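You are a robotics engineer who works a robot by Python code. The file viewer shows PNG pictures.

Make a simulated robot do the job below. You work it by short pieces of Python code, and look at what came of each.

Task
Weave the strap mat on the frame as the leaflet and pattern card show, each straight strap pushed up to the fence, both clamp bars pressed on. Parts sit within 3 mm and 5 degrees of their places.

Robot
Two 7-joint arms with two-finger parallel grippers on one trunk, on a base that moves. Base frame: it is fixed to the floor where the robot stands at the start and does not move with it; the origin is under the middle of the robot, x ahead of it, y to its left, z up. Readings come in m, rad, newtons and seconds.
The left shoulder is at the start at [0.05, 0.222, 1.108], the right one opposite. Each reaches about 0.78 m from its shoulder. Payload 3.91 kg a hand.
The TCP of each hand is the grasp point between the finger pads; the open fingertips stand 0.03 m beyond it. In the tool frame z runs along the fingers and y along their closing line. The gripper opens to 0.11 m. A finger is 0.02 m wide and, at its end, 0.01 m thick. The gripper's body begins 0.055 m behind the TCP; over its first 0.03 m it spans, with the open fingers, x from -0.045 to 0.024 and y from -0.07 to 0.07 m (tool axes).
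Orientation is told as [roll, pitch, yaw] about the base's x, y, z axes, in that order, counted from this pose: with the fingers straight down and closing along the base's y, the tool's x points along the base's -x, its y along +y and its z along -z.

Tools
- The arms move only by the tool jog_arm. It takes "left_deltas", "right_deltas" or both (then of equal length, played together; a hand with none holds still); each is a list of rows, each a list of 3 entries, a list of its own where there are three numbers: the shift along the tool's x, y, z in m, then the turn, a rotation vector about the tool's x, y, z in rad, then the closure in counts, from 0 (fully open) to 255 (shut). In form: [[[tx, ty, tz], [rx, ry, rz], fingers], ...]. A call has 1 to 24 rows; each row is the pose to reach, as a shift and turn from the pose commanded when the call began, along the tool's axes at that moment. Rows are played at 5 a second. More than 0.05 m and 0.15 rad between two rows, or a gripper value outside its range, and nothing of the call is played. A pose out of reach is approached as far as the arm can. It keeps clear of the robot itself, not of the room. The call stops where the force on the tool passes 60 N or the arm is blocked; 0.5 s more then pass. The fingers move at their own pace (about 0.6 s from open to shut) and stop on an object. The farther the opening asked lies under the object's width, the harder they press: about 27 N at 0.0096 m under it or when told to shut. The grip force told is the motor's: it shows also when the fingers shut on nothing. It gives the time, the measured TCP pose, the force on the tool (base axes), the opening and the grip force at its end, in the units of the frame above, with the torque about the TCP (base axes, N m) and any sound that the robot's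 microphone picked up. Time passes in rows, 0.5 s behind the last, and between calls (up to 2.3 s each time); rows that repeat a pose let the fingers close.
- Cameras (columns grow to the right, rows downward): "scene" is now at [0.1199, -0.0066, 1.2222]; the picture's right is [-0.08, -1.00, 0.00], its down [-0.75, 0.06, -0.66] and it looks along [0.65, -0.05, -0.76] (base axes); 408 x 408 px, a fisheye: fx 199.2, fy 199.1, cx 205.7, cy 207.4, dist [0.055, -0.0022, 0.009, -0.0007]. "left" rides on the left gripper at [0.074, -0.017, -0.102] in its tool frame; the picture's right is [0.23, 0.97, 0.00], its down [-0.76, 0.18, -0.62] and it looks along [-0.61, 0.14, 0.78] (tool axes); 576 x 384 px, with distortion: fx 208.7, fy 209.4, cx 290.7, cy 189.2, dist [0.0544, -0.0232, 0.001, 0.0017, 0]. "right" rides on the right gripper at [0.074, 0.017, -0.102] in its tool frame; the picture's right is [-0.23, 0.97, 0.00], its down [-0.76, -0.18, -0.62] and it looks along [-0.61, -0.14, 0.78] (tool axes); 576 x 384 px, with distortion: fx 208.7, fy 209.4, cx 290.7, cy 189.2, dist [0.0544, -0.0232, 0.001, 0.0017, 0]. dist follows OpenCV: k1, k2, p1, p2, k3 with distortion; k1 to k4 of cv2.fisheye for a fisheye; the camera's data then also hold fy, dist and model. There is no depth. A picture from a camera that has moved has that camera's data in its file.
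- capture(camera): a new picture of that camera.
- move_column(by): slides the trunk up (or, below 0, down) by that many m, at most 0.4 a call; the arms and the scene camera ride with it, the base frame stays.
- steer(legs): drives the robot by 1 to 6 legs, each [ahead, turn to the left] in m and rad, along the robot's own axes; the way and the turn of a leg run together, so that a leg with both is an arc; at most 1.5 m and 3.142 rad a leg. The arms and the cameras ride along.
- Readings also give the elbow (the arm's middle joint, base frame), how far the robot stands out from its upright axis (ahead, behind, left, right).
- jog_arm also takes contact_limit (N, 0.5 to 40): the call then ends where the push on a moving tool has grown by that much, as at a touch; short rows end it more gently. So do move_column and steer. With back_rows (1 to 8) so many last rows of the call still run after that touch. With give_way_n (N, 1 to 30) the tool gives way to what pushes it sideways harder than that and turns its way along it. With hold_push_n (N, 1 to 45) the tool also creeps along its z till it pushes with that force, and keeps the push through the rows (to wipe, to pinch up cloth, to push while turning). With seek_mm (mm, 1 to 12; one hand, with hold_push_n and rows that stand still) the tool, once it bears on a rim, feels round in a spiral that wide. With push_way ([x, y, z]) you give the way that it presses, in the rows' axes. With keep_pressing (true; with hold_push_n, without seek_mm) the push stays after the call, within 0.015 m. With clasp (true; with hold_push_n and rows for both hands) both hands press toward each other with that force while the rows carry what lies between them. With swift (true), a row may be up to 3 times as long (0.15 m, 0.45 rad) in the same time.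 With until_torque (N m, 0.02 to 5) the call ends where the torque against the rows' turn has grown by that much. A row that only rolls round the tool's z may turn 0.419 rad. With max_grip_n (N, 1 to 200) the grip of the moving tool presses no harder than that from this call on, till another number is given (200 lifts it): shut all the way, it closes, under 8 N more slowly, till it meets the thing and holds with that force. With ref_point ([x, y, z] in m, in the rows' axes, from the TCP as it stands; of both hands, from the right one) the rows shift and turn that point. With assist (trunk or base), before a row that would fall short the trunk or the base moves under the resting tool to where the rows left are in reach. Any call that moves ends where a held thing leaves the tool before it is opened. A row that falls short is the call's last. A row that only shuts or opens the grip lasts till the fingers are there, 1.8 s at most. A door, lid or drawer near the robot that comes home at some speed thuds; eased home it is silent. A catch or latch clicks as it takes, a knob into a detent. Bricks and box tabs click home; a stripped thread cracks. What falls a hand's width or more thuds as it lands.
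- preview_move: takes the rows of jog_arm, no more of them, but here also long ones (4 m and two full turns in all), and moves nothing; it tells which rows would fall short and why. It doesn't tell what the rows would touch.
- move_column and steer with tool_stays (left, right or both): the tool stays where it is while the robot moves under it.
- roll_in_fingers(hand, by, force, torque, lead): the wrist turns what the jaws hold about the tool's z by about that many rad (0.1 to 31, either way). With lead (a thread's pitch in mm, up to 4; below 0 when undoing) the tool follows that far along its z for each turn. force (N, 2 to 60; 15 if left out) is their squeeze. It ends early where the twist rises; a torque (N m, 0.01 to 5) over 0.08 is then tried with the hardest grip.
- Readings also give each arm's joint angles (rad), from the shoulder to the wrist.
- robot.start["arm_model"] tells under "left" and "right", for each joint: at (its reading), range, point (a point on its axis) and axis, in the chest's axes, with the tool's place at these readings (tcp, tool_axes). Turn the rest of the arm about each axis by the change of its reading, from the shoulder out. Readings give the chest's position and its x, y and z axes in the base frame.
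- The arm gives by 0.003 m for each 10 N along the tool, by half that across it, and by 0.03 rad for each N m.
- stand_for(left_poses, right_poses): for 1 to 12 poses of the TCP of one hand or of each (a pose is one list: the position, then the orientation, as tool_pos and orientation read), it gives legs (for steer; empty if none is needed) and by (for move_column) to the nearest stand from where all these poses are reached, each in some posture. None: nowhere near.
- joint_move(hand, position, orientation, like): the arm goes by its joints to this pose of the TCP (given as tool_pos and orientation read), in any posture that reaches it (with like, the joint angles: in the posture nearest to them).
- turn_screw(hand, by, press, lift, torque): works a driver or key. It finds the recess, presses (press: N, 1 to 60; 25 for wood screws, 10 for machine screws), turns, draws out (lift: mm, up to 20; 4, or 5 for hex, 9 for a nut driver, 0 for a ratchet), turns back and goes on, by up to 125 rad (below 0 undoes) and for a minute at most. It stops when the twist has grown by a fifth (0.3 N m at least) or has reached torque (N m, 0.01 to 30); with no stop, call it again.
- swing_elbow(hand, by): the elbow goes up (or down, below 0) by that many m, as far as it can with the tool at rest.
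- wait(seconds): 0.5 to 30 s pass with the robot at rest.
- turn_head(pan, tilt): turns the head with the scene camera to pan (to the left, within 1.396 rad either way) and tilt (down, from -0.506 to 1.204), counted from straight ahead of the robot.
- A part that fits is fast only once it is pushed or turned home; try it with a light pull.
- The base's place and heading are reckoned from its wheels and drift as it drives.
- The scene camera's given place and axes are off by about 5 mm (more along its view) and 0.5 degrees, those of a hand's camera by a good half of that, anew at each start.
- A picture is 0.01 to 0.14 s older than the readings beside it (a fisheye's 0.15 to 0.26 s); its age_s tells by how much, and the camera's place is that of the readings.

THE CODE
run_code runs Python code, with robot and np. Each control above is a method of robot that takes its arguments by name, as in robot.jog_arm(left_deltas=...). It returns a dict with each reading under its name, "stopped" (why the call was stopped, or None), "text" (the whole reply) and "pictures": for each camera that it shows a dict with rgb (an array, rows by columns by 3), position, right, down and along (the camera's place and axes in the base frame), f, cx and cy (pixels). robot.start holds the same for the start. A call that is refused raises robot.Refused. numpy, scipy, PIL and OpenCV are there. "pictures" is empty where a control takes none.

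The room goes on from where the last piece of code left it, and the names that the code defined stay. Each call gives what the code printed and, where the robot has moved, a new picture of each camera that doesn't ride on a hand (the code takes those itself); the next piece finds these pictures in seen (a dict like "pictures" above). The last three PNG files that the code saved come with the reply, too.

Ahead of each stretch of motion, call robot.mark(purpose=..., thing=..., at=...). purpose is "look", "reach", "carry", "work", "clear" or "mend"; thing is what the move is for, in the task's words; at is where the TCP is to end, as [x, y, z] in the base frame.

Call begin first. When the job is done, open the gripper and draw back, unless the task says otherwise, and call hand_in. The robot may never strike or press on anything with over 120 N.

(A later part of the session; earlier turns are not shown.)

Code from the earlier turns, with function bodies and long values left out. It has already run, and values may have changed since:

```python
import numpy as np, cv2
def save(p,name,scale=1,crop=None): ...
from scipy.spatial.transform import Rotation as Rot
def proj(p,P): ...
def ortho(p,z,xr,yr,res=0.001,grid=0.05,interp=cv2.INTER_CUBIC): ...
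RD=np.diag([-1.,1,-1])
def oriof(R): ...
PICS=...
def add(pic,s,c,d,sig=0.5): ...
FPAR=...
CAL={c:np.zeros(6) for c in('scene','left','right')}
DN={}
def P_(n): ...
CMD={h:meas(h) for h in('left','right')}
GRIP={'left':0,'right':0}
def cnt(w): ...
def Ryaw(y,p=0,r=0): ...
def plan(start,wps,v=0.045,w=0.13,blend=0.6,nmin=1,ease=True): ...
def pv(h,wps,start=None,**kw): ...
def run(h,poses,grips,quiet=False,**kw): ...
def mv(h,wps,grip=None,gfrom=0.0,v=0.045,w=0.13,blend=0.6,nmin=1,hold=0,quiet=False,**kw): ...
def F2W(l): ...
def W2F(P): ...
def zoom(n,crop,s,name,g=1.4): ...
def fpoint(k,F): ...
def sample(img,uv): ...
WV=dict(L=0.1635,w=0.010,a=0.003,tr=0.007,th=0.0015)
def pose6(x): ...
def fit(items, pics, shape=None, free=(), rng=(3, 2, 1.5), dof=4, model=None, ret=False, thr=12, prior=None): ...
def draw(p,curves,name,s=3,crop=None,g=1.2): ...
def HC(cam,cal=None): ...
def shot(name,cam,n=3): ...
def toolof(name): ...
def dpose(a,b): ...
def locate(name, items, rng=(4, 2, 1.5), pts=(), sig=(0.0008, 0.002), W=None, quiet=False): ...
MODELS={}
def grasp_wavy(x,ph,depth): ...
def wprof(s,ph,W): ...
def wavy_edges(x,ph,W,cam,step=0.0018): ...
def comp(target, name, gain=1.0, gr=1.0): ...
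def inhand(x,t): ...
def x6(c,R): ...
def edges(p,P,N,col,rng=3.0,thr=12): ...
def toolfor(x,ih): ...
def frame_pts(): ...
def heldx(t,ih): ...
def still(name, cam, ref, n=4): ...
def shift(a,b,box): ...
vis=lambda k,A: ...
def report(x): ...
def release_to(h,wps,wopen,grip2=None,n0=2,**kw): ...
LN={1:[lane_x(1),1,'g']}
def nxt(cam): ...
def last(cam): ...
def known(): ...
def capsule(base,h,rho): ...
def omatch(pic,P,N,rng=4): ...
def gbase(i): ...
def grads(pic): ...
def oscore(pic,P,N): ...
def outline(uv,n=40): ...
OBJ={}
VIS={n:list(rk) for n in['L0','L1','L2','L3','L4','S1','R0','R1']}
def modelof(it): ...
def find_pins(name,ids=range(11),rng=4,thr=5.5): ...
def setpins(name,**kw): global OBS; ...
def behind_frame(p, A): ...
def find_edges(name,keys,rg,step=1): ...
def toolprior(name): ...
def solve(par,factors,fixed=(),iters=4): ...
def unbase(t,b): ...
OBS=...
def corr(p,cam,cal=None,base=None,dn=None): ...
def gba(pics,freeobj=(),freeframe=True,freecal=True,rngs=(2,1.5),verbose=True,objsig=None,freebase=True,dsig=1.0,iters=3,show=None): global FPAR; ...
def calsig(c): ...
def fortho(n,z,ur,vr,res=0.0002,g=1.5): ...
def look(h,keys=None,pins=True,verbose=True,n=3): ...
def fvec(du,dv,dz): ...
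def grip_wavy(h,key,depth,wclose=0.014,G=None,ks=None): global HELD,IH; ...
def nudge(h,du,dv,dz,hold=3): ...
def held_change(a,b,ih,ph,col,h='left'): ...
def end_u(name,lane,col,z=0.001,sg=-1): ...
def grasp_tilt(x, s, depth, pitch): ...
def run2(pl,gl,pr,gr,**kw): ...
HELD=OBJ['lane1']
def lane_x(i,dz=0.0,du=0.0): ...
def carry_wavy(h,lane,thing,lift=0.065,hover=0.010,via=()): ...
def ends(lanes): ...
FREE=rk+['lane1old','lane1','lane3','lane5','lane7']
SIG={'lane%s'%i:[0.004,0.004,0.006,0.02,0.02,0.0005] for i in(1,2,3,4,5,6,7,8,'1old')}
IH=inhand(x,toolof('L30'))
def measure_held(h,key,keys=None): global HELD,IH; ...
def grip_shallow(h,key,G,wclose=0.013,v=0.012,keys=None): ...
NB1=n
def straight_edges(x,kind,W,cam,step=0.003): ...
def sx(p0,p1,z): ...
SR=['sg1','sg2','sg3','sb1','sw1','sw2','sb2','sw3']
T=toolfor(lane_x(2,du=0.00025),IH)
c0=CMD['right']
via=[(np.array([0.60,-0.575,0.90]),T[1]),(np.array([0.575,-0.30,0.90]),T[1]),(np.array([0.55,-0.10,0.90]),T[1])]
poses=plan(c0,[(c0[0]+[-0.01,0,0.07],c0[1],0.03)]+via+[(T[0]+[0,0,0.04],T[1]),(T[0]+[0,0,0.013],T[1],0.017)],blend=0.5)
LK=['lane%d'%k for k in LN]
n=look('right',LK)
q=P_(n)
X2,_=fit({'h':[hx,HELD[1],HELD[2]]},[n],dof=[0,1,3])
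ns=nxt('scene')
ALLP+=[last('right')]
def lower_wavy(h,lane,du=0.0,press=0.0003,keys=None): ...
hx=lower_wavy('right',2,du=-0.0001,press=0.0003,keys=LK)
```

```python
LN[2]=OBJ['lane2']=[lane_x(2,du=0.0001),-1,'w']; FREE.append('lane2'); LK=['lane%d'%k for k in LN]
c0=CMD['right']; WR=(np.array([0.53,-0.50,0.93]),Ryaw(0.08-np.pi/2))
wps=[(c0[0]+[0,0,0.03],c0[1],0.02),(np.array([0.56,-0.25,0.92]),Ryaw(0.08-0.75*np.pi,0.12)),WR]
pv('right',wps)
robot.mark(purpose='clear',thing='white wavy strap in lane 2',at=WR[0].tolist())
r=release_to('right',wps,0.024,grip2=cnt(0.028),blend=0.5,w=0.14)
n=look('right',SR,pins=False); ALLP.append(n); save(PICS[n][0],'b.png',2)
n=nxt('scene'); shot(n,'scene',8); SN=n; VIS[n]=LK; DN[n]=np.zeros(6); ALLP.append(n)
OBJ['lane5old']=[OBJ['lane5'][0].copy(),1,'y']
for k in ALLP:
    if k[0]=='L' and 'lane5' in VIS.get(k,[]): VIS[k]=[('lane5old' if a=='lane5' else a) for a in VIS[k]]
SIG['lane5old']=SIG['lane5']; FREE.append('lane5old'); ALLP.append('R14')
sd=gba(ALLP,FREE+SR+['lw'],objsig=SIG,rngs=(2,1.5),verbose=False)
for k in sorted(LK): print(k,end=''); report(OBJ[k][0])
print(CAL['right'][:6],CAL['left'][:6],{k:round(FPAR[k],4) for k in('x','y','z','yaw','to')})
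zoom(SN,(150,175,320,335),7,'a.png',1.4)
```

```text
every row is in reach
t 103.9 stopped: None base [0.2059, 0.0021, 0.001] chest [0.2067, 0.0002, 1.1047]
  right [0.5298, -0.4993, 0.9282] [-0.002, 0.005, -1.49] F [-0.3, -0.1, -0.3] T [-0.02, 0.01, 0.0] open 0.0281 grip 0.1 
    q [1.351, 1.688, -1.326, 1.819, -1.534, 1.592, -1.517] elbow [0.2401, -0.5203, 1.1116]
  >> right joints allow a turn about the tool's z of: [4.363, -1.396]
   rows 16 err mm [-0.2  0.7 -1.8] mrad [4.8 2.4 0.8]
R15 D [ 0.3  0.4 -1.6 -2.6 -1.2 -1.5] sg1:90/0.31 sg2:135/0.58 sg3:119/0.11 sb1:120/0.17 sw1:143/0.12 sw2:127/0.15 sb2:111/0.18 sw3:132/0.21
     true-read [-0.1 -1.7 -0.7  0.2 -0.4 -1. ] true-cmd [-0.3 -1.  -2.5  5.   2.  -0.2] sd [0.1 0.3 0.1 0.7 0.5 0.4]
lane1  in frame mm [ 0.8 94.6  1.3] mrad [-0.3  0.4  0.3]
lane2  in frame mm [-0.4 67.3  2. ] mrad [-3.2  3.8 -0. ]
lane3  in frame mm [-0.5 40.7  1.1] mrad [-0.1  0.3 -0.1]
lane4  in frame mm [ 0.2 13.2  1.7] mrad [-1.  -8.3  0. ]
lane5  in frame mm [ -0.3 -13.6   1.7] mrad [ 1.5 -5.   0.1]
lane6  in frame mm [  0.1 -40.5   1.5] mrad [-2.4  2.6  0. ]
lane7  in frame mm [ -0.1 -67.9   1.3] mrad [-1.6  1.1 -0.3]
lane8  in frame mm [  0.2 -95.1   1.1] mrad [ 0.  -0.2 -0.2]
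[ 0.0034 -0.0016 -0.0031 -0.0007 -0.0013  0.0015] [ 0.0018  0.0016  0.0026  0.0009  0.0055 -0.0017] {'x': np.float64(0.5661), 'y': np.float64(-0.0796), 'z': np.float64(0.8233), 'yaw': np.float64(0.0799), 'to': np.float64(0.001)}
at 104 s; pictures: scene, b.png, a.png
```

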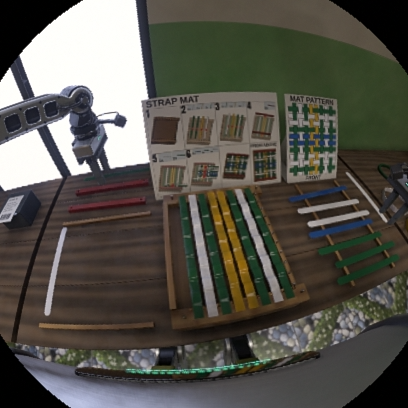

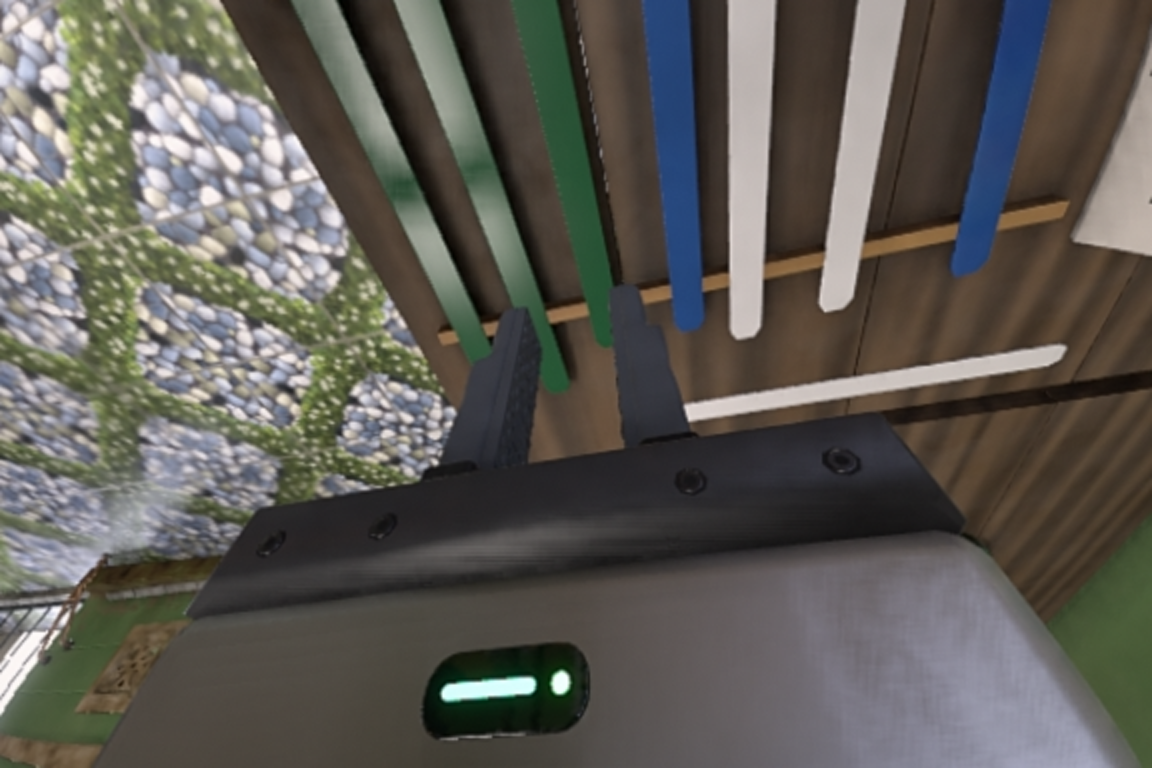

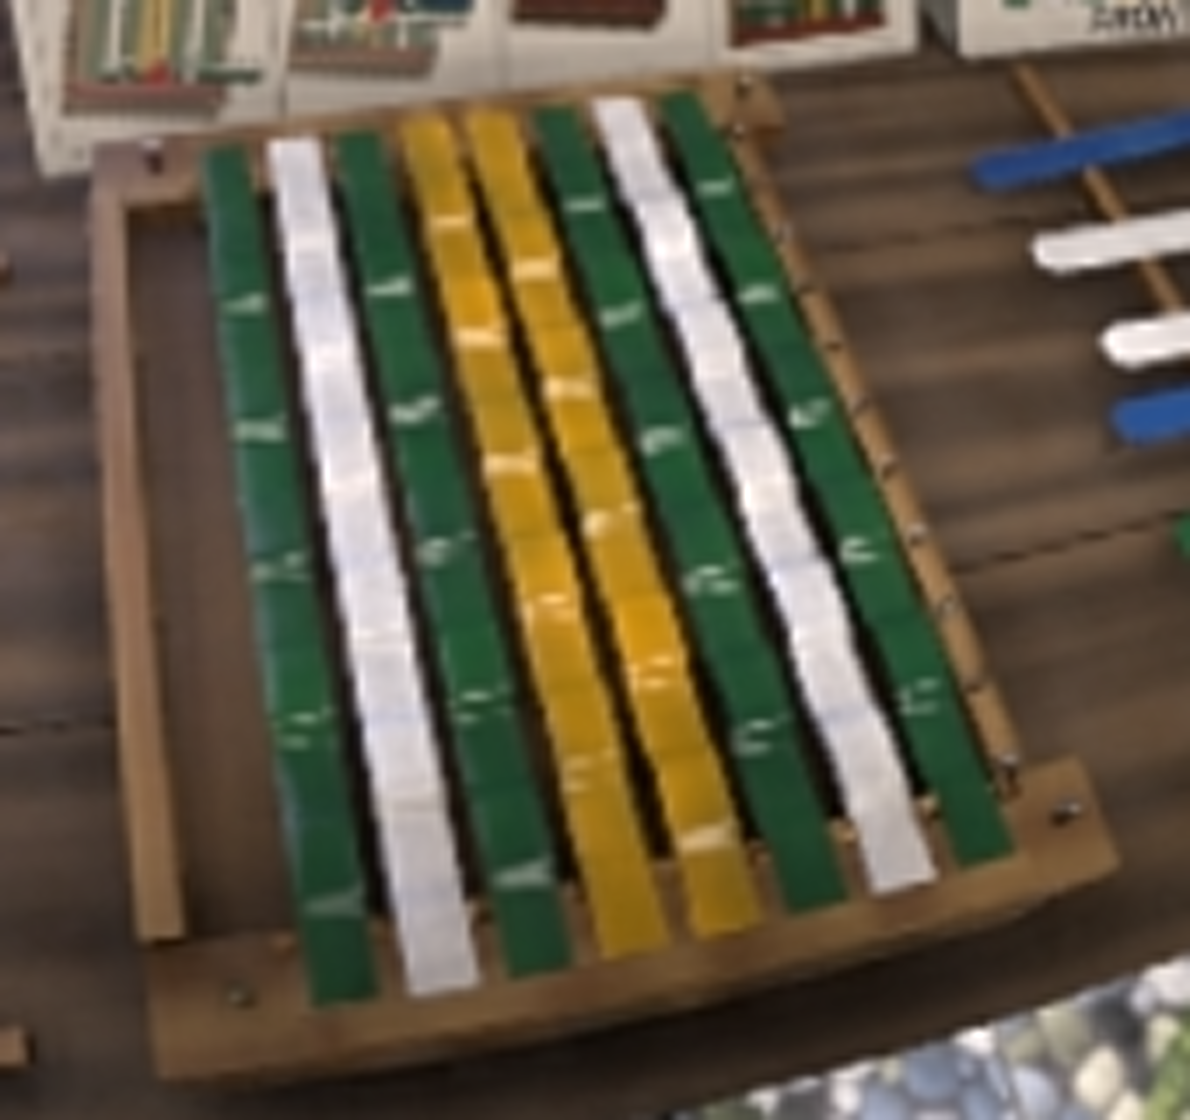

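```python
DN[NB1]=toolprior(NB1)/2
save(ortho(P_(NB1),0.792,(0.70,0.93),(0.12,0.44),0.00025,0.02),'a.png')
save(ortho(P_('L1'),0.792,(0.70,0.93),(0.12,0.44),0.00025,0.02),'b.png')
save(ortho(P_('L39'),0.792,(0.70,0.93),(0.12,0.44),0.00025,0.02),'c.png')
```

```text
at 104 s; pictures: a.png, b.png, c.png
```

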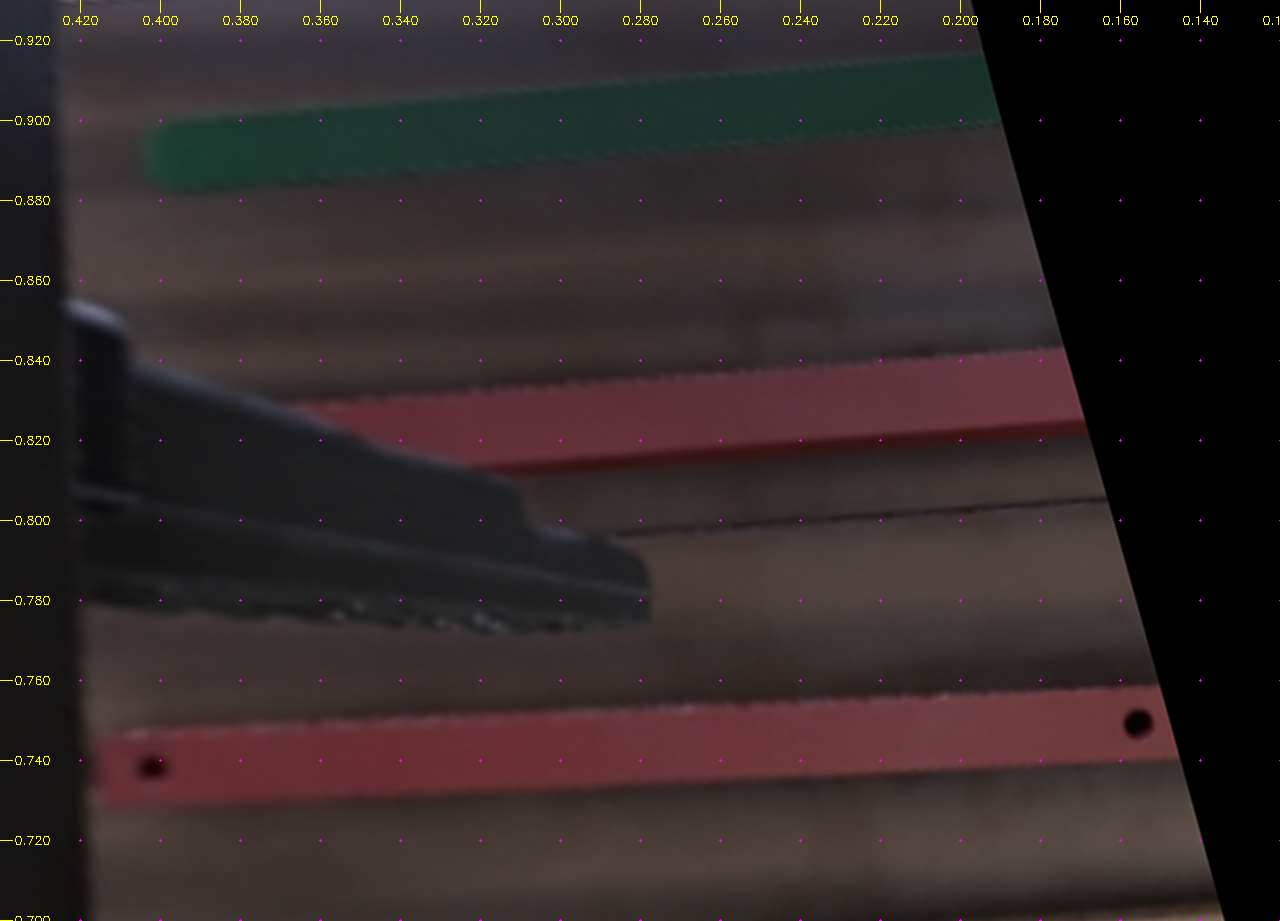

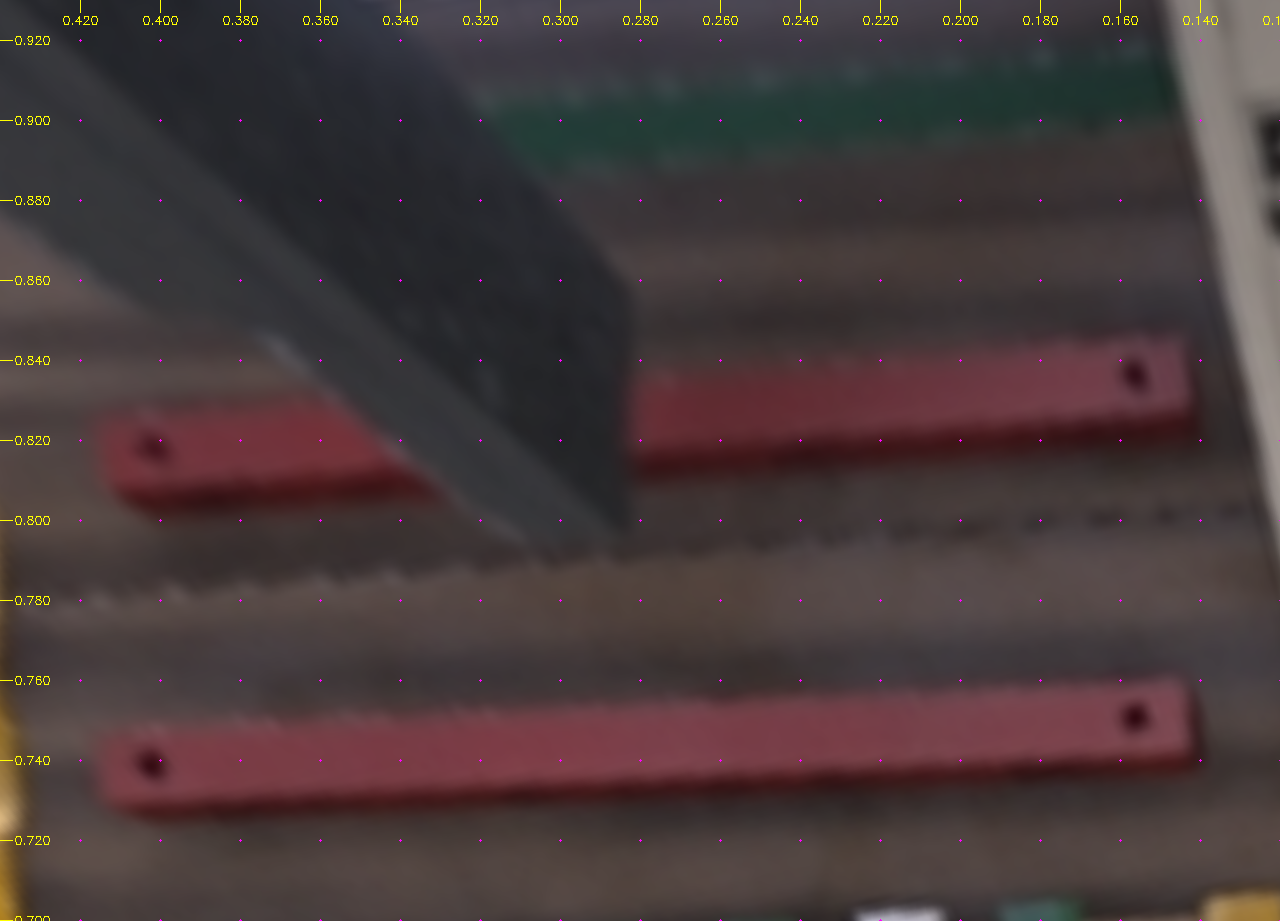

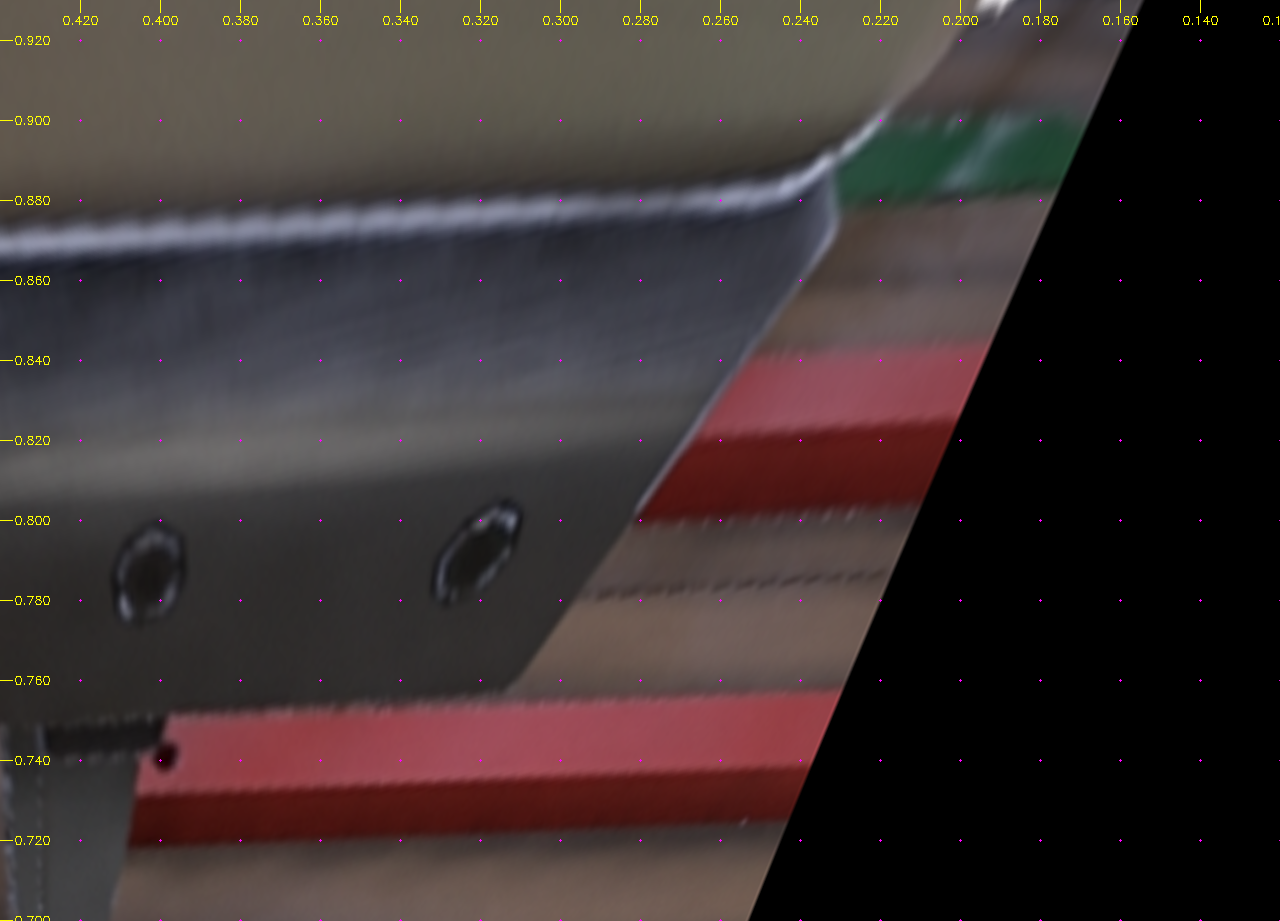

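```python
BW=dict(L=0.136,w=0.009,h=0.014)
def bar_edges(x,kind,W,cam):
    c,R=pose6(x); cl=R.T@(cam-c); A=[];B=[];N=[]
    def seg(p0,p1,n,out,f0=0.15):
        p0,p1,out=map(np.array,(p0,p1,out)); t=np.linspace(f0,1-f0,n)[:,None]; P=p0+t*(p1-p0)
        dz=np.where(((cl[:2]-P)@out)>0,-W['h'],0)[:,None]; d=(p1-p0)/np.linalg.norm(p1-p0)
        A.append(np.hstack([P,dz])); B.append(np.hstack([P+d*0.0005,dz])); N.append(np.hstack([P+out*0.002,dz]))
    L,w=W['L'],W['w']
    for s in(1,-1): seg((-L,s*w),(L,s*w),100,(0,s),0.04); seg((s*L,-w),(s*L,w),11,(s,0),0.2)
    T=lambda X: np.concatenate(X)@R.T+c
    return T(A),T(B),T(N)
MODELS['bar']=(bar_edges,BW)
OBJ['bar1']=[sx((0.750,0.156),(0.7385,0.401),0.793),'bar','r']; OBJ['bar2']=[sx((0.836,0.156),(0.818,0.401),0.793),'bar','r']
OBJ['sg4']=[sx((0.921,0.145),(0.899,0.414),0.7802),'s','g']; OBJ['sw4']=[sx((0.397,0.372),(0.666,0.394),0.7802),'s','w']
SL=['bar1','bar2','sg4','sw4']
for n in['L0','L1','L2','L39','S1','S4']: VIS[n]=VIS.get(n,[])+(SL if n!='S4' else ['bar2'])
for n in['L3','L4','L20','L28','L34']: VIS[n]=VIS[n]+['sw4']
VIS['S17']+=SL; VIS[NB1]=list(SL); ALLP+=[NB1,'L39']; VIS['L39']=['ly']+SL
for k in SL: SIG[k]=[0.01,0.01,0.003,0.1,0.0005,0.0005]
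for it in range(2):
    sd=gba(ALLP,FREE+SR+['lw']+SL,objsig=SIG,rngs=(4,2) if it==0 else (1.5,),verbose=False)
    X,W=fit({k:OBJ[k] for k in SL[:2]},['L0','L1','L2','L39',NB1],shape=BW,free=('L','w','h'),model=bar_edges,rng=(2,1.5)); BW.update(W)
    for k in X: OBJ[k][0]=X[k]
for k in SL: print(k,OBJ[k][0],np.round(sd['O'+k]*1000,1))
def hole(name,x,s=-1,cam=None):
    # centre of a bar's hole on its top face, in the bar's own axes
    p=cam or P_(name); c,R=pose6(x); g=np.arange(-0.006,0.006,0.0001); U,V=np.meshgrid(g+s*0.1226,g,indexing='ij')
    uv=proj(p,np.stack([U,V,0*U],-1)@R.T+c); a=sample(PICS[name][0]['rgbf'],uv)
    rim=np.hypot(U-s*0.1226,V)>0.0055; ref=np.median(a[rim],0); m=(np.linalg.norm(a-ref,axis=-1)>0.33*np.linalg.norm(ref)).astype(np.uint8)
    n,lab,st,cen=cv2.connectedComponentsWithStats(m); k=1+st[1:,4].argmax(); hull=cv2.convexHull(np.argwhere(lab==k)[:,::-1].astype(np.int32)); M=cv2.moments(hull)
    return np.array([g[0]+M['m01']/M['m00']*0.0001+s*0.1226,g[0]+M['m10']/M['m00']*0.0001]),2*np.sqrt(M['m00']/np.pi)*0.0001
for n in['L1',NB1]: print(n,hole(n,OBJ['bar1'][0],-1),hole(n,OBJ['bar1'][0],1))
def grasp_bar(x,s=-0.05,up=0.006,tilt=0.0):
    c,R=pose6(x); Rt=Ryaw(x[3],tilt); return c+R@np.array([s,0,-BW['h']+up])-Rt@np.array([0,0,0.03]),Rt
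G=grasp_bar(OBJ['bar1'][0]); print(G[0],oriof(G[1]))
```

```text
fit: {'L0': (149, 0.2), 'L1': (349, 0.2), 'L2': (234, 0.03), 'L39': (107, 0.19), 'L44': (300, 0.04)} {'L': np.float64(0.13505), 'w': np.float64(0.00907), 'h': np.float64(0.01475)}
fit: {'L0': (150, 0.21), 'L1': (349, 0.19), 'L2': (234, 0.03), 'L39': (107, 0.17), 'L44': (301, 0.04)} {'L': np.float64(0.13477), 'w': np.float64(0.00906), 'h': np.float64(0.01476)}
bar1 [ 0.7436  0.2787  0.795   1.6171  0.0003 -0.0001] [0.2 0.4 0.4 0.9 0.5 0.5]
bar2 [ 0.8253  0.2787  0.7949  1.6448  0.     -0.    ] [0.3 0.5 0.4 1.3 0.5 0.5]
sg4 [0.9086 0.2836 0.7789 1.6523 0.0002 0.0001] [0.5 0.6 0.5 1.3 0.5 0.5]
sw4 [ 0.5337  0.3927  0.7811  0.1055 -0.0003 -0.0006] [0.3 0.2 0.3 0.8 0.4 0.5]
L1 (array([-0.1233, -0.0001]), np.float64(0.005769097130346928)) (array([0.1214, 0.0003]), np.float64(0.005526178650792325))
L44 (array([-0.1223, -0.0002]), np.float64(0.00743361259694814)) (array([ 0.1218, -0.0005]), np.float64(0.006199927568573247))
[0.7459 0.2287 0.8163] [0.     0.     1.6171]
at 104 s; pictures: none, as the robot has not moved
```

```python
G=grasp_bar(OBJ['bar1'][0],up=0.0062); C=comp(G,NB1,1,0.7)
robot.mark(purpose='reach',thing='near clamp bar',at=G[0].tolist())
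r=mv('left',[(C[0]+[0,0,0.02],C[1])],v=0.03,blend=0.4,grip=cnt(0.032))
n=look('left',['bar1','bar2','sg4'],pins=False); print(dpose(toolof(n),G),hole(n,OBJ['bar1'][0],-1)); save(PICS[n][0],'a.png',2)
```

```text
t 105.1 stopped: None base [0.2059, 0.0021, 0.001] chest [0.2066, 0.0002, 1.1048]
  left [0.7476, 0.227, 0.8344] [0.0, 0.002, 1.617] F [-0.7, -0.4, 0.2] T [-0.03, 0.0, -0.02] open 0.0324 grip 0.1 
    q [1.642, 0.592, -1.979, 1.264, -1.393, 1.239, -0.894] elbow [0.5133, 0.3725, 1.1152]
  >> left joints allow a turn about the tool's z of: [2.094, -4.014]
   rows 4 err mm [ 1.7 -0.3 -2.1] mrad [-3.9 -0.1  0.1]
L45 D [ 0.6 -0.5 -0.4  1.3  2.9 -1.2] bar1:115/0.46 bar2:99/0.42 sg4:99/0.39
     true-read [-0.5  0.4  0.8 -0.6  3.6  0.2] true-cmd [ 1.2  0.1 -1.3 -4.5  3.5  0.3] sd [0.1 0.6 0.1 0.9 0.7 0.6]
[ 1.1 -1.4 18.7 -2.6  3.5  0.2] (array([-0.1233, -0.0002]), np.float64(0.007629712444469428))
at 105 s; pictures: scene, a.png
```

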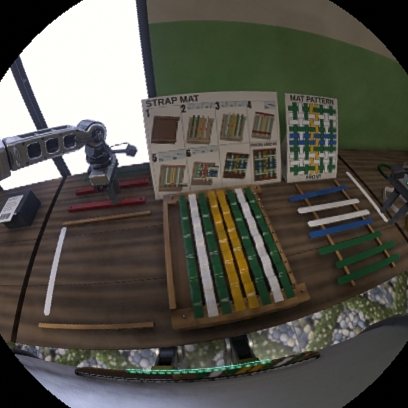

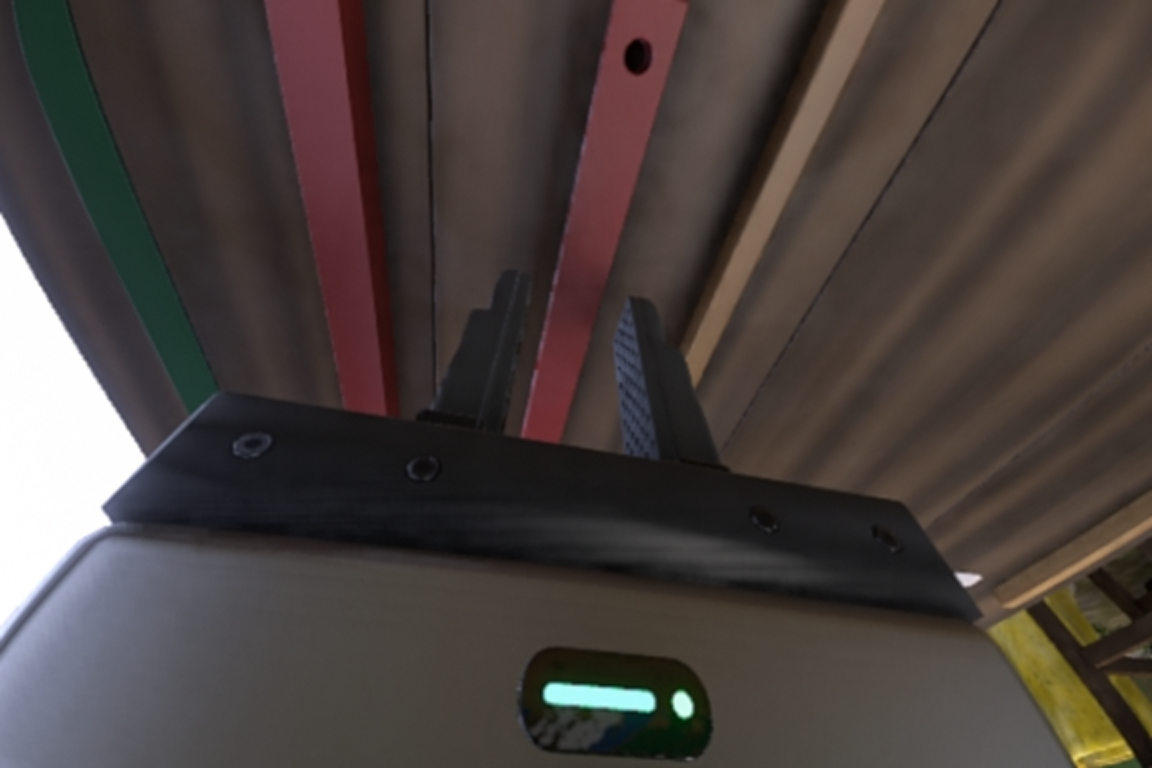

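```python
def grip_bar(key,G,keys):
    global HELD,IH
    C=comp(G,last('left'),1,0.7); poses=plan(CMD['left'],[C],v=0.012,blend=0.4)
    r=run('left',poses+[C]*3,[GRIP['left']]*(len(poses)+1)+[cnt(0.004)]*2)
    HELD=OBJ[key]; OBJ['held']=[HELD[0].copy(),HELD[1],HELD[2]]
    n=look('left',keys,pins=False,verbose=False); VIS[n]=VIS[n]+['held']
    gba([n],['held'],freeframe=False,freecal=False,freebase=False,objsig={'held':[0.002,0.0003,0.0001,0.02,0.0002,0.0002]},rngs=(4,2,1.5)); VIS[n].remove('held')
    t=toolof(n); x=OBJ['held'][0].copy(); hc,d=hole(n,x,-1); print('moved',np.round((x-HELD[0])*1000,1),'hole',hc,d)
    c,R=pose6(x); x[:3]=c+R@np.array([hc[0]+0.1224,0,0])
    IH=inhand(x,t); print('in hand',IH[0],Rot.from_matrix(RD.T@IH[1]).as_rotvec(),'aim',dpose(t,G)); return r
r=grip_bar('bar1',G,['bar2','sg4'])
zoom(last('left'),(220,0,400,230),5,'a.png',1.5)
def bar_x(sg,dz=0.0): return np.array([*F2W([sg*FPAR['cu'],0,0.0018+BW['h']+dz]),FPAR['yaw']+np.pi/2,0,0])
T=toolfor(bar_x(-1),IH); print(T[0],oriof(T[1])); c0=CMD['left']
pv('left',[(c0[0]+[0,0,0.09],c0[1]),(T[0]+[0,0,0.05],T[1]),T])
```

```text
t 106.7 stopped: None base [0.2059, 0.0021, 0.001] chest [0.2066, 0.0001, 1.1048]
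  left [0.7455, 0.2283, 0.8174] [-0.002, -0.004, 1.617] F [1.6, -0.4, -0.2] T [0.04, 0.06, -0.02] open 0.0169 grip 26.5 
    q [1.609, 0.583, -1.988, 1.25, -1.412, 1.21, -0.894] elbow [0.5154, 0.3675, 1.1068]
  >> left joints allow a turn about the tool's z of: [2.094, -4.014]
   rows 6 err mm [ 0.7 -0.3 -0.4] mrad [0.9 0.6 0.2]
L46 D [ 0.5 -0.6 -1.6 -0.3  3.5 -0.8] bar2:91/0.13 sg4:79/0.43 held:56/0.59
     true-read [ 0.7  0.6 -0.3  0.3  4.4 -1.6] true-cmd [ 1.5  0.3 -0.7  1.2  5.1 -1.4] sd [0.1 0.6 0.2 1.1 0.9 0.9]
held [ 0.7439  0.2787  0.795   1.6149 -0.      0.    ] frame [205.9 343.1 -28.4] [1535.   -0.    0.] sd [0.2 0.3 0.1 1.8 0.2 0.2]
moved [ 0.2  0.  -0.1 -2.1 -0.3  0.1] hole [-0.1233 -0.0002] 0.007641385052564395
in hand [-0.0488  0.0001  0.0224] [-0.0024  0.0045 -0.0005] aim [ 0.3  0.2  0.6  4.4  2.6 -1.7]
[ 0.414  -0.141   0.8621] [ 0.0024 -0.0045  1.6512]
every row is in reach
at 107 s; pictures: scene, a.png
```

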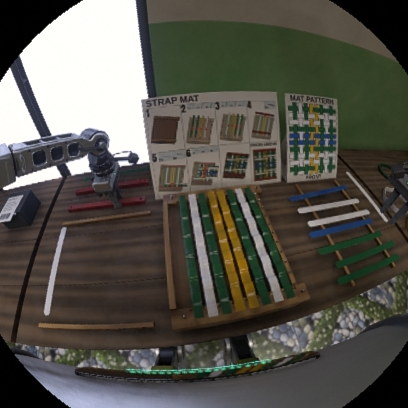

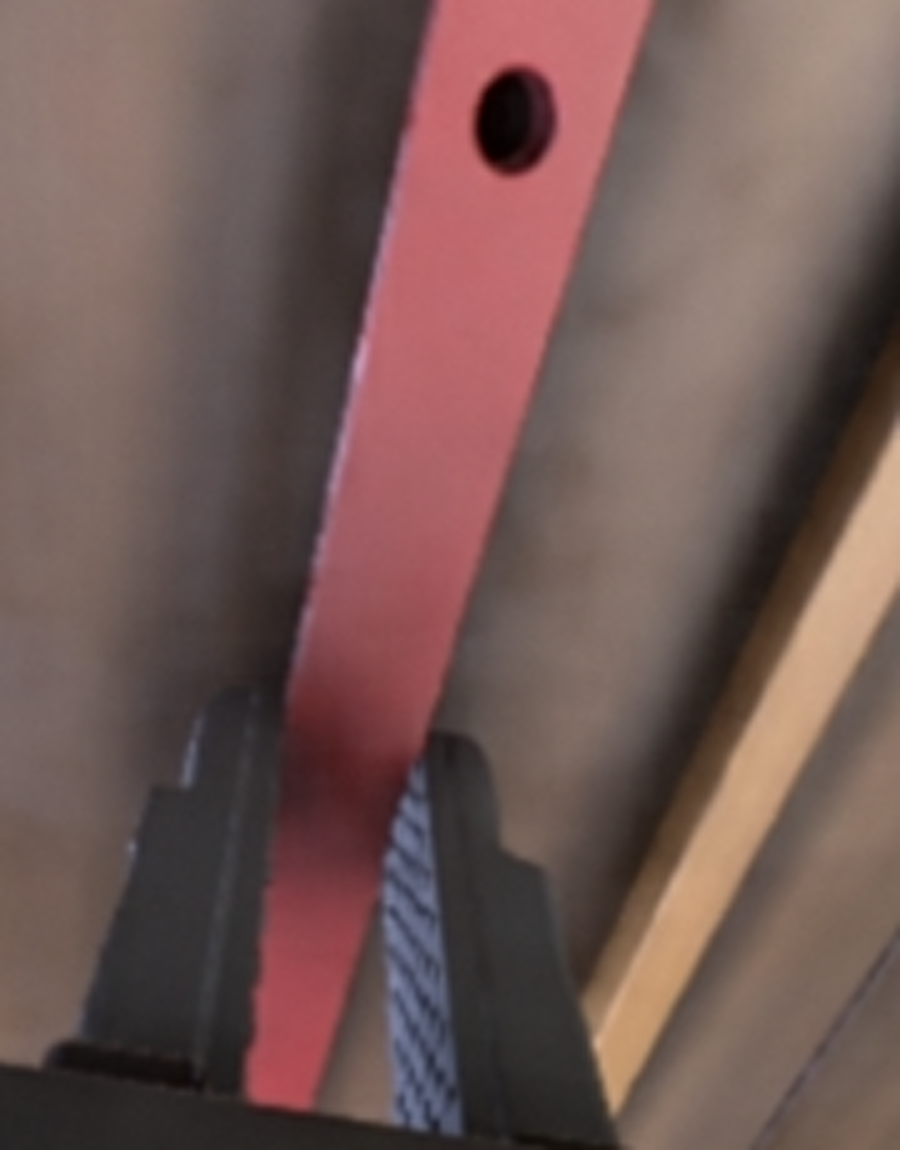

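```python
IH=(IH[0]*[1,0,1],RD@Rot.from_rotvec([0,0.003,0]).as_matrix())
T=toolfor(bar_x(-1),IH)
robot.mark(purpose='carry',thing='clamp bar to the front rail',at=T[0].tolist())
r=mv('left',[(c0[0]+[-0.01,0,0.085],c0[1],0.03),(T[0]+[0,0,0.045],T[1]),(T[0]+[0,0,0.018],T[1],0.017)],blend=0.5)
n=look('left',LK); hx=heldx(toolof(n),IH)
def reportbar(x,sg):
    c,R=pose6(x); print('  holes vs pins mm: right',np.round((W2F(c+R@[-0.1224,0,-BW['h']])-[sg*FPAR['cu'],-FPAR['cv'],0])*1000,1),'left',np.round((W2F(c+R@[0.1224,0,-BW['h']])-[sg*FPAR['cu'],FPAR['cv'],0])*1000,1))
reportbar(hx,-1); print(hole(n,hx,-1)); q=P_(n)
draw(q,frame_pts()+[bar_edges(hx,0,BW,q['position'])[0]],'a.png',2.5,(0,0,576,330)); zoom(n,(220,0,400,150),7,'b.png',1.3)
```

```text
t 110.5 stopped: None base [0.2059, 0.0021, 0.001] chest [0.2063, 0.0007, 1.107]
  left [0.4119, -0.1411, 0.8816] [0.0, 0.003, 1.647] F [0.5, -0.6, -0.2] T [-0.01, -0.01, -0.01] open 0.0169 grip 27.5 
    q [1.831, -0.339, -1.819, 1.787, -1.389, 1.197, 0.565] elbow [0.5247, 0.1049, 1.1721]
  >> left joints allow a turn about the tool's z of: [3.491, -2.269]
   rows 17 err mm [-1.9 -0.1  1.4] mrad [-6.  -0.5 -3.7]
L47 D [-1.2 -1.2  1.3 -1.7 -2.2  0.1] pts:4/2.75 lane1:37/0.74 lane3:80/0.85 lane5:187/0.43 lane7:201/0.41 lane8:152/0.22 lane6:192/0.68 lane4:189/0.50 lane2:53/1.36
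     true-read [ 0.4 -1.1  0.2  0.6 -2.7 -0.4] true-cmd [-1.5 -1.2  1.6 -5.3 -3.1 -4.2] sd [0.2 0.1 0.1 0.8 0.7 0.3]
  holes vs pins mm: right [-1.8 -1.2 21.8] left [-0.8 -1.4 20.5]
(array([-0.1225,  0.0003]), np.float64(0.007643884006700823))
at 110 s; pictures: scene, a.png, b.png
```

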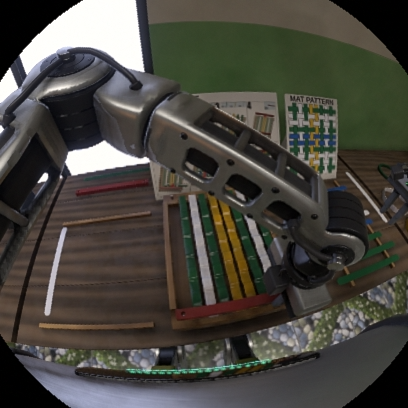

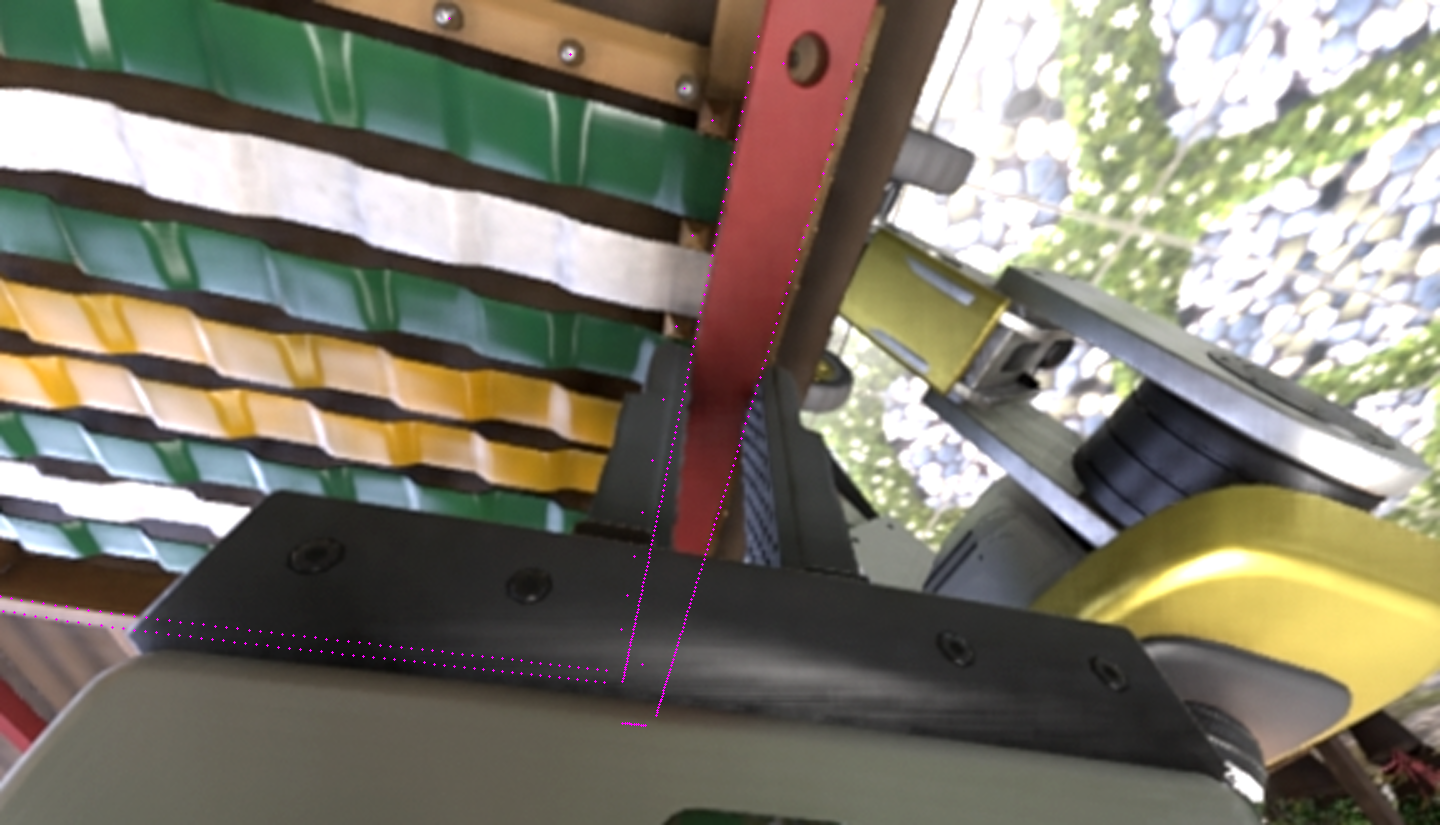

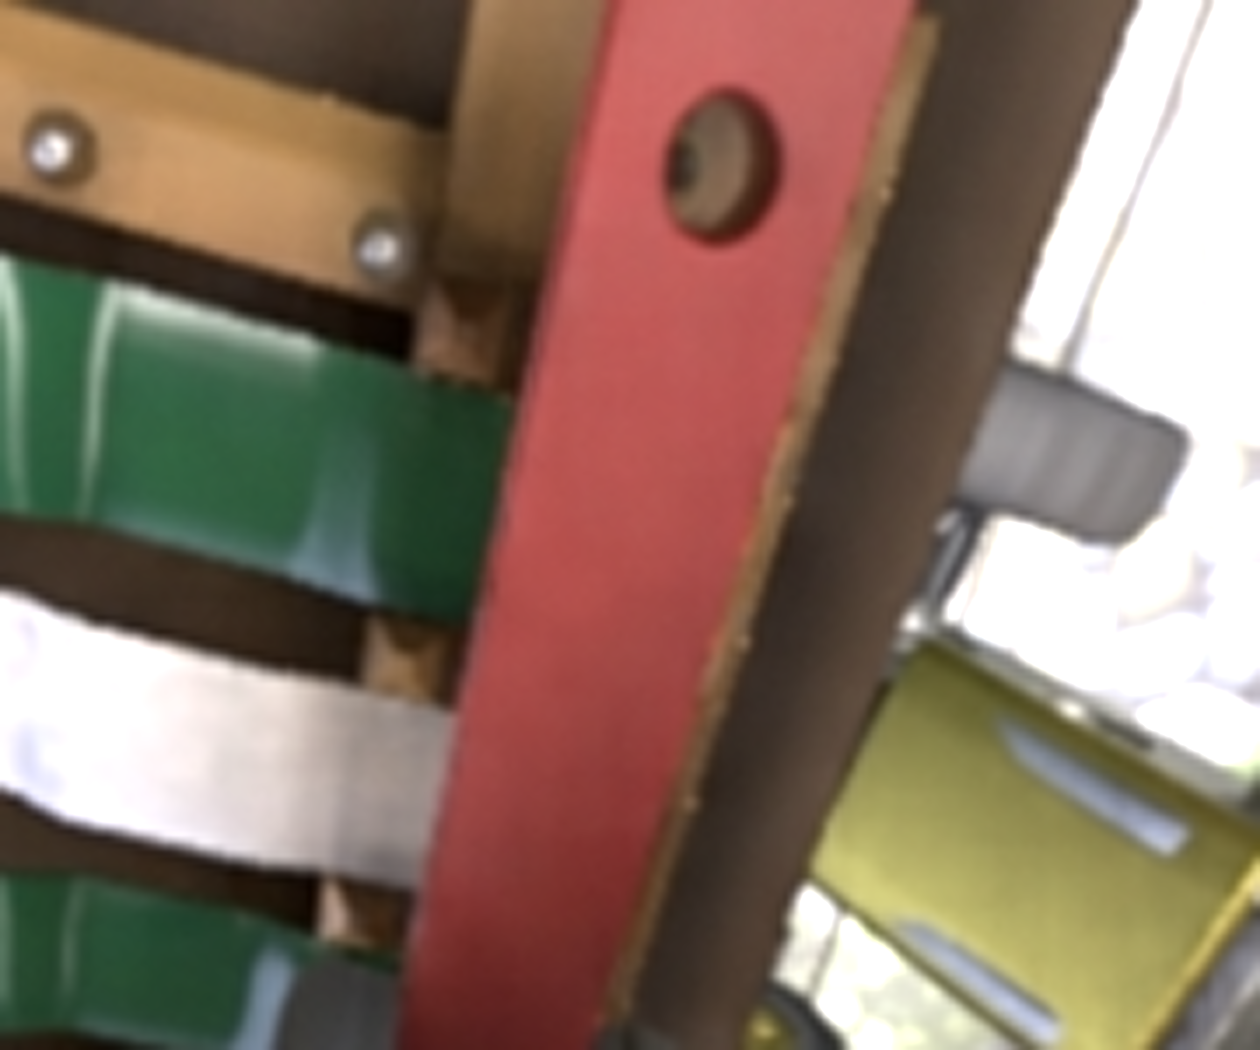

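```python
OBS=[o for o in OBS if o[0]!=n]
add(n,7,(220,0),{'g1':(55,149),'g0':(381,246),'f8':(468,335),'f7':(408,660)},0.4); add(n,2.5,(0,0),{'g2':(448,17)})
OBJ['lane5'][0][4]=OBJ['lane4'][0][4]=0
ALLP+=[n]
for k in ['L38','L43']:
    if k not in ALLP: ALLP.append(k)
sd=gba(ALLP,FREE+SR+['lw']+SL,objsig=SIG,rngs=(2,1.5),verbose=False)
for k in sorted(LK): print(k,np.round(sd['O'+k]*1000,1),end=''); report(OBJ[k][0])
hx=heldx(toolof(n),IH); reportbar(hx,-1)
p=P_(n); print([(o[1],np.round(proj(p,fpoint(o[1],FPAR))-o[2],2)) for o in OBS if o[0]==n])
print('pin top px',(proj(p,fpoint('FR',FPAR))-[220,0]+0.5)*7)
```

```text
lane1 [0.2 0.1 0.3 0.6 0.6 0.5]  in frame mm [ 0.8 94.6  1.4] mrad [-0.5  0.2  0.5]
lane2 [0.3 0.2 0.5 1.4 4.7 0.5]  in frame mm [-0.1 67.2  1.8] mrad [-3.8  5.8 -0. ]
lane3 [0.2 0.1 0.3 0.5 0.4 0.5]  in frame mm [-0.5 40.7  1.1] mrad [-0.1 -0.1 -0. ]
lane4 [0.2 0.1 0.3 0.6 1.1 0.5]  in frame mm [ 0.2 13.2  1.3] mrad [-3.   1.2  0.1]
lane5 [0.2 0.1 0.3 0.6 1.  0.5]  in frame mm [ -0.2 -13.7   1.3] mrad [-0.6  0.6 -0. ]
lane6 [0.2 0.1 0.3 0.6 0.9 0.5]  in frame mm [  0.  -40.5   1.3] mrad [-1.4  1.1  0. ]
lane7 [0.2 0.1 0.3 0.6 0.7 0.5]  in frame mm [ -0.1 -67.7   1.3] mrad [-0.9  0.8 -0.2]
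lane8 [0.2 0.1 0.3 0.6 0.8 0.5]  in frame mm [  0.2 -95.    1.1] mrad [-0.3  0.8 -0.2]
  holes vs pins mm: right [-1.5 -1.  21.5] left [-0.6 -1.3 20.5]
[('g1', array([0.69, 0.46])), ('g0', array([-0.31,  0.16])), ('f8', array([-1.51,  0.11])), ('f7', array([-1.1 , -0.17])), ('g2', array([0.43, 0.37]))]
pin top px [658.9615 177.4748]
at 110 s; pictures: none, as the robot has not moved
```

```python
T=toolfor(bar_x(-1),IH); C=comp(T,n,1,0.8)
r=mv('left',[(C[0]+[0,0,0.0135],C[1]),(C[0]+[0,0,-0.001],C[1])],v=0.004,blend=0.3,contact_limit=10,hold=2)
n=look('left',LK,pins=False); hx=heldx(toolof(n),IH); reportbar(hx,-1); zoom(n,(220,0,400,150),7,'b.png',1.3)
```

```text
t 112.2 stopped: None base [0.2059, 0.0021, 0.001] chest [0.2058, 0.0006, 1.1071]
  left [0.4144, -0.1406, 0.8644] [0.001, -0.006, 1.652] F [-2.7, -1.3, 7.1] T [0.01, -0.01, -0.07] open 0.0169 grip 27.5 
    q [1.801, -0.354, -1.866, 1.773, -1.415, 1.171, 0.572] elbow [0.5261, 0.0997, 1.1632]
  >> left joints allow a turn about the tool's z of: [3.491, -2.443]
  >> heard: snap
   rows 8 err mm [-0.5 -0.7  4.6] mrad [-0.6  1.5 -1.6]
L48 D [-0.9 -1.3  0.4 -0.6  0.1  1. ] lane1:25/0.35 lane3:51/0.60 lane5:167/0.25 lane7:177/0.17 lane8:135/0.35 lane6:168/0.24 lane4:116/0.25 lane2:38/0.48
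     true-read [-0.9 -0.8 -0.6 -0.2 -0.4  1.2] true-cmd [-1.4 -1.5  4.  -0.8  1.1 -0.5] sd [0.2 0.1 0.1 0.8 0.7 0.4]
  holes vs pins mm: right [-0.1 -0.2  3.1] left [-0.7 -0.4  3.8]
at 112 s; pictures: scene, b.png
```

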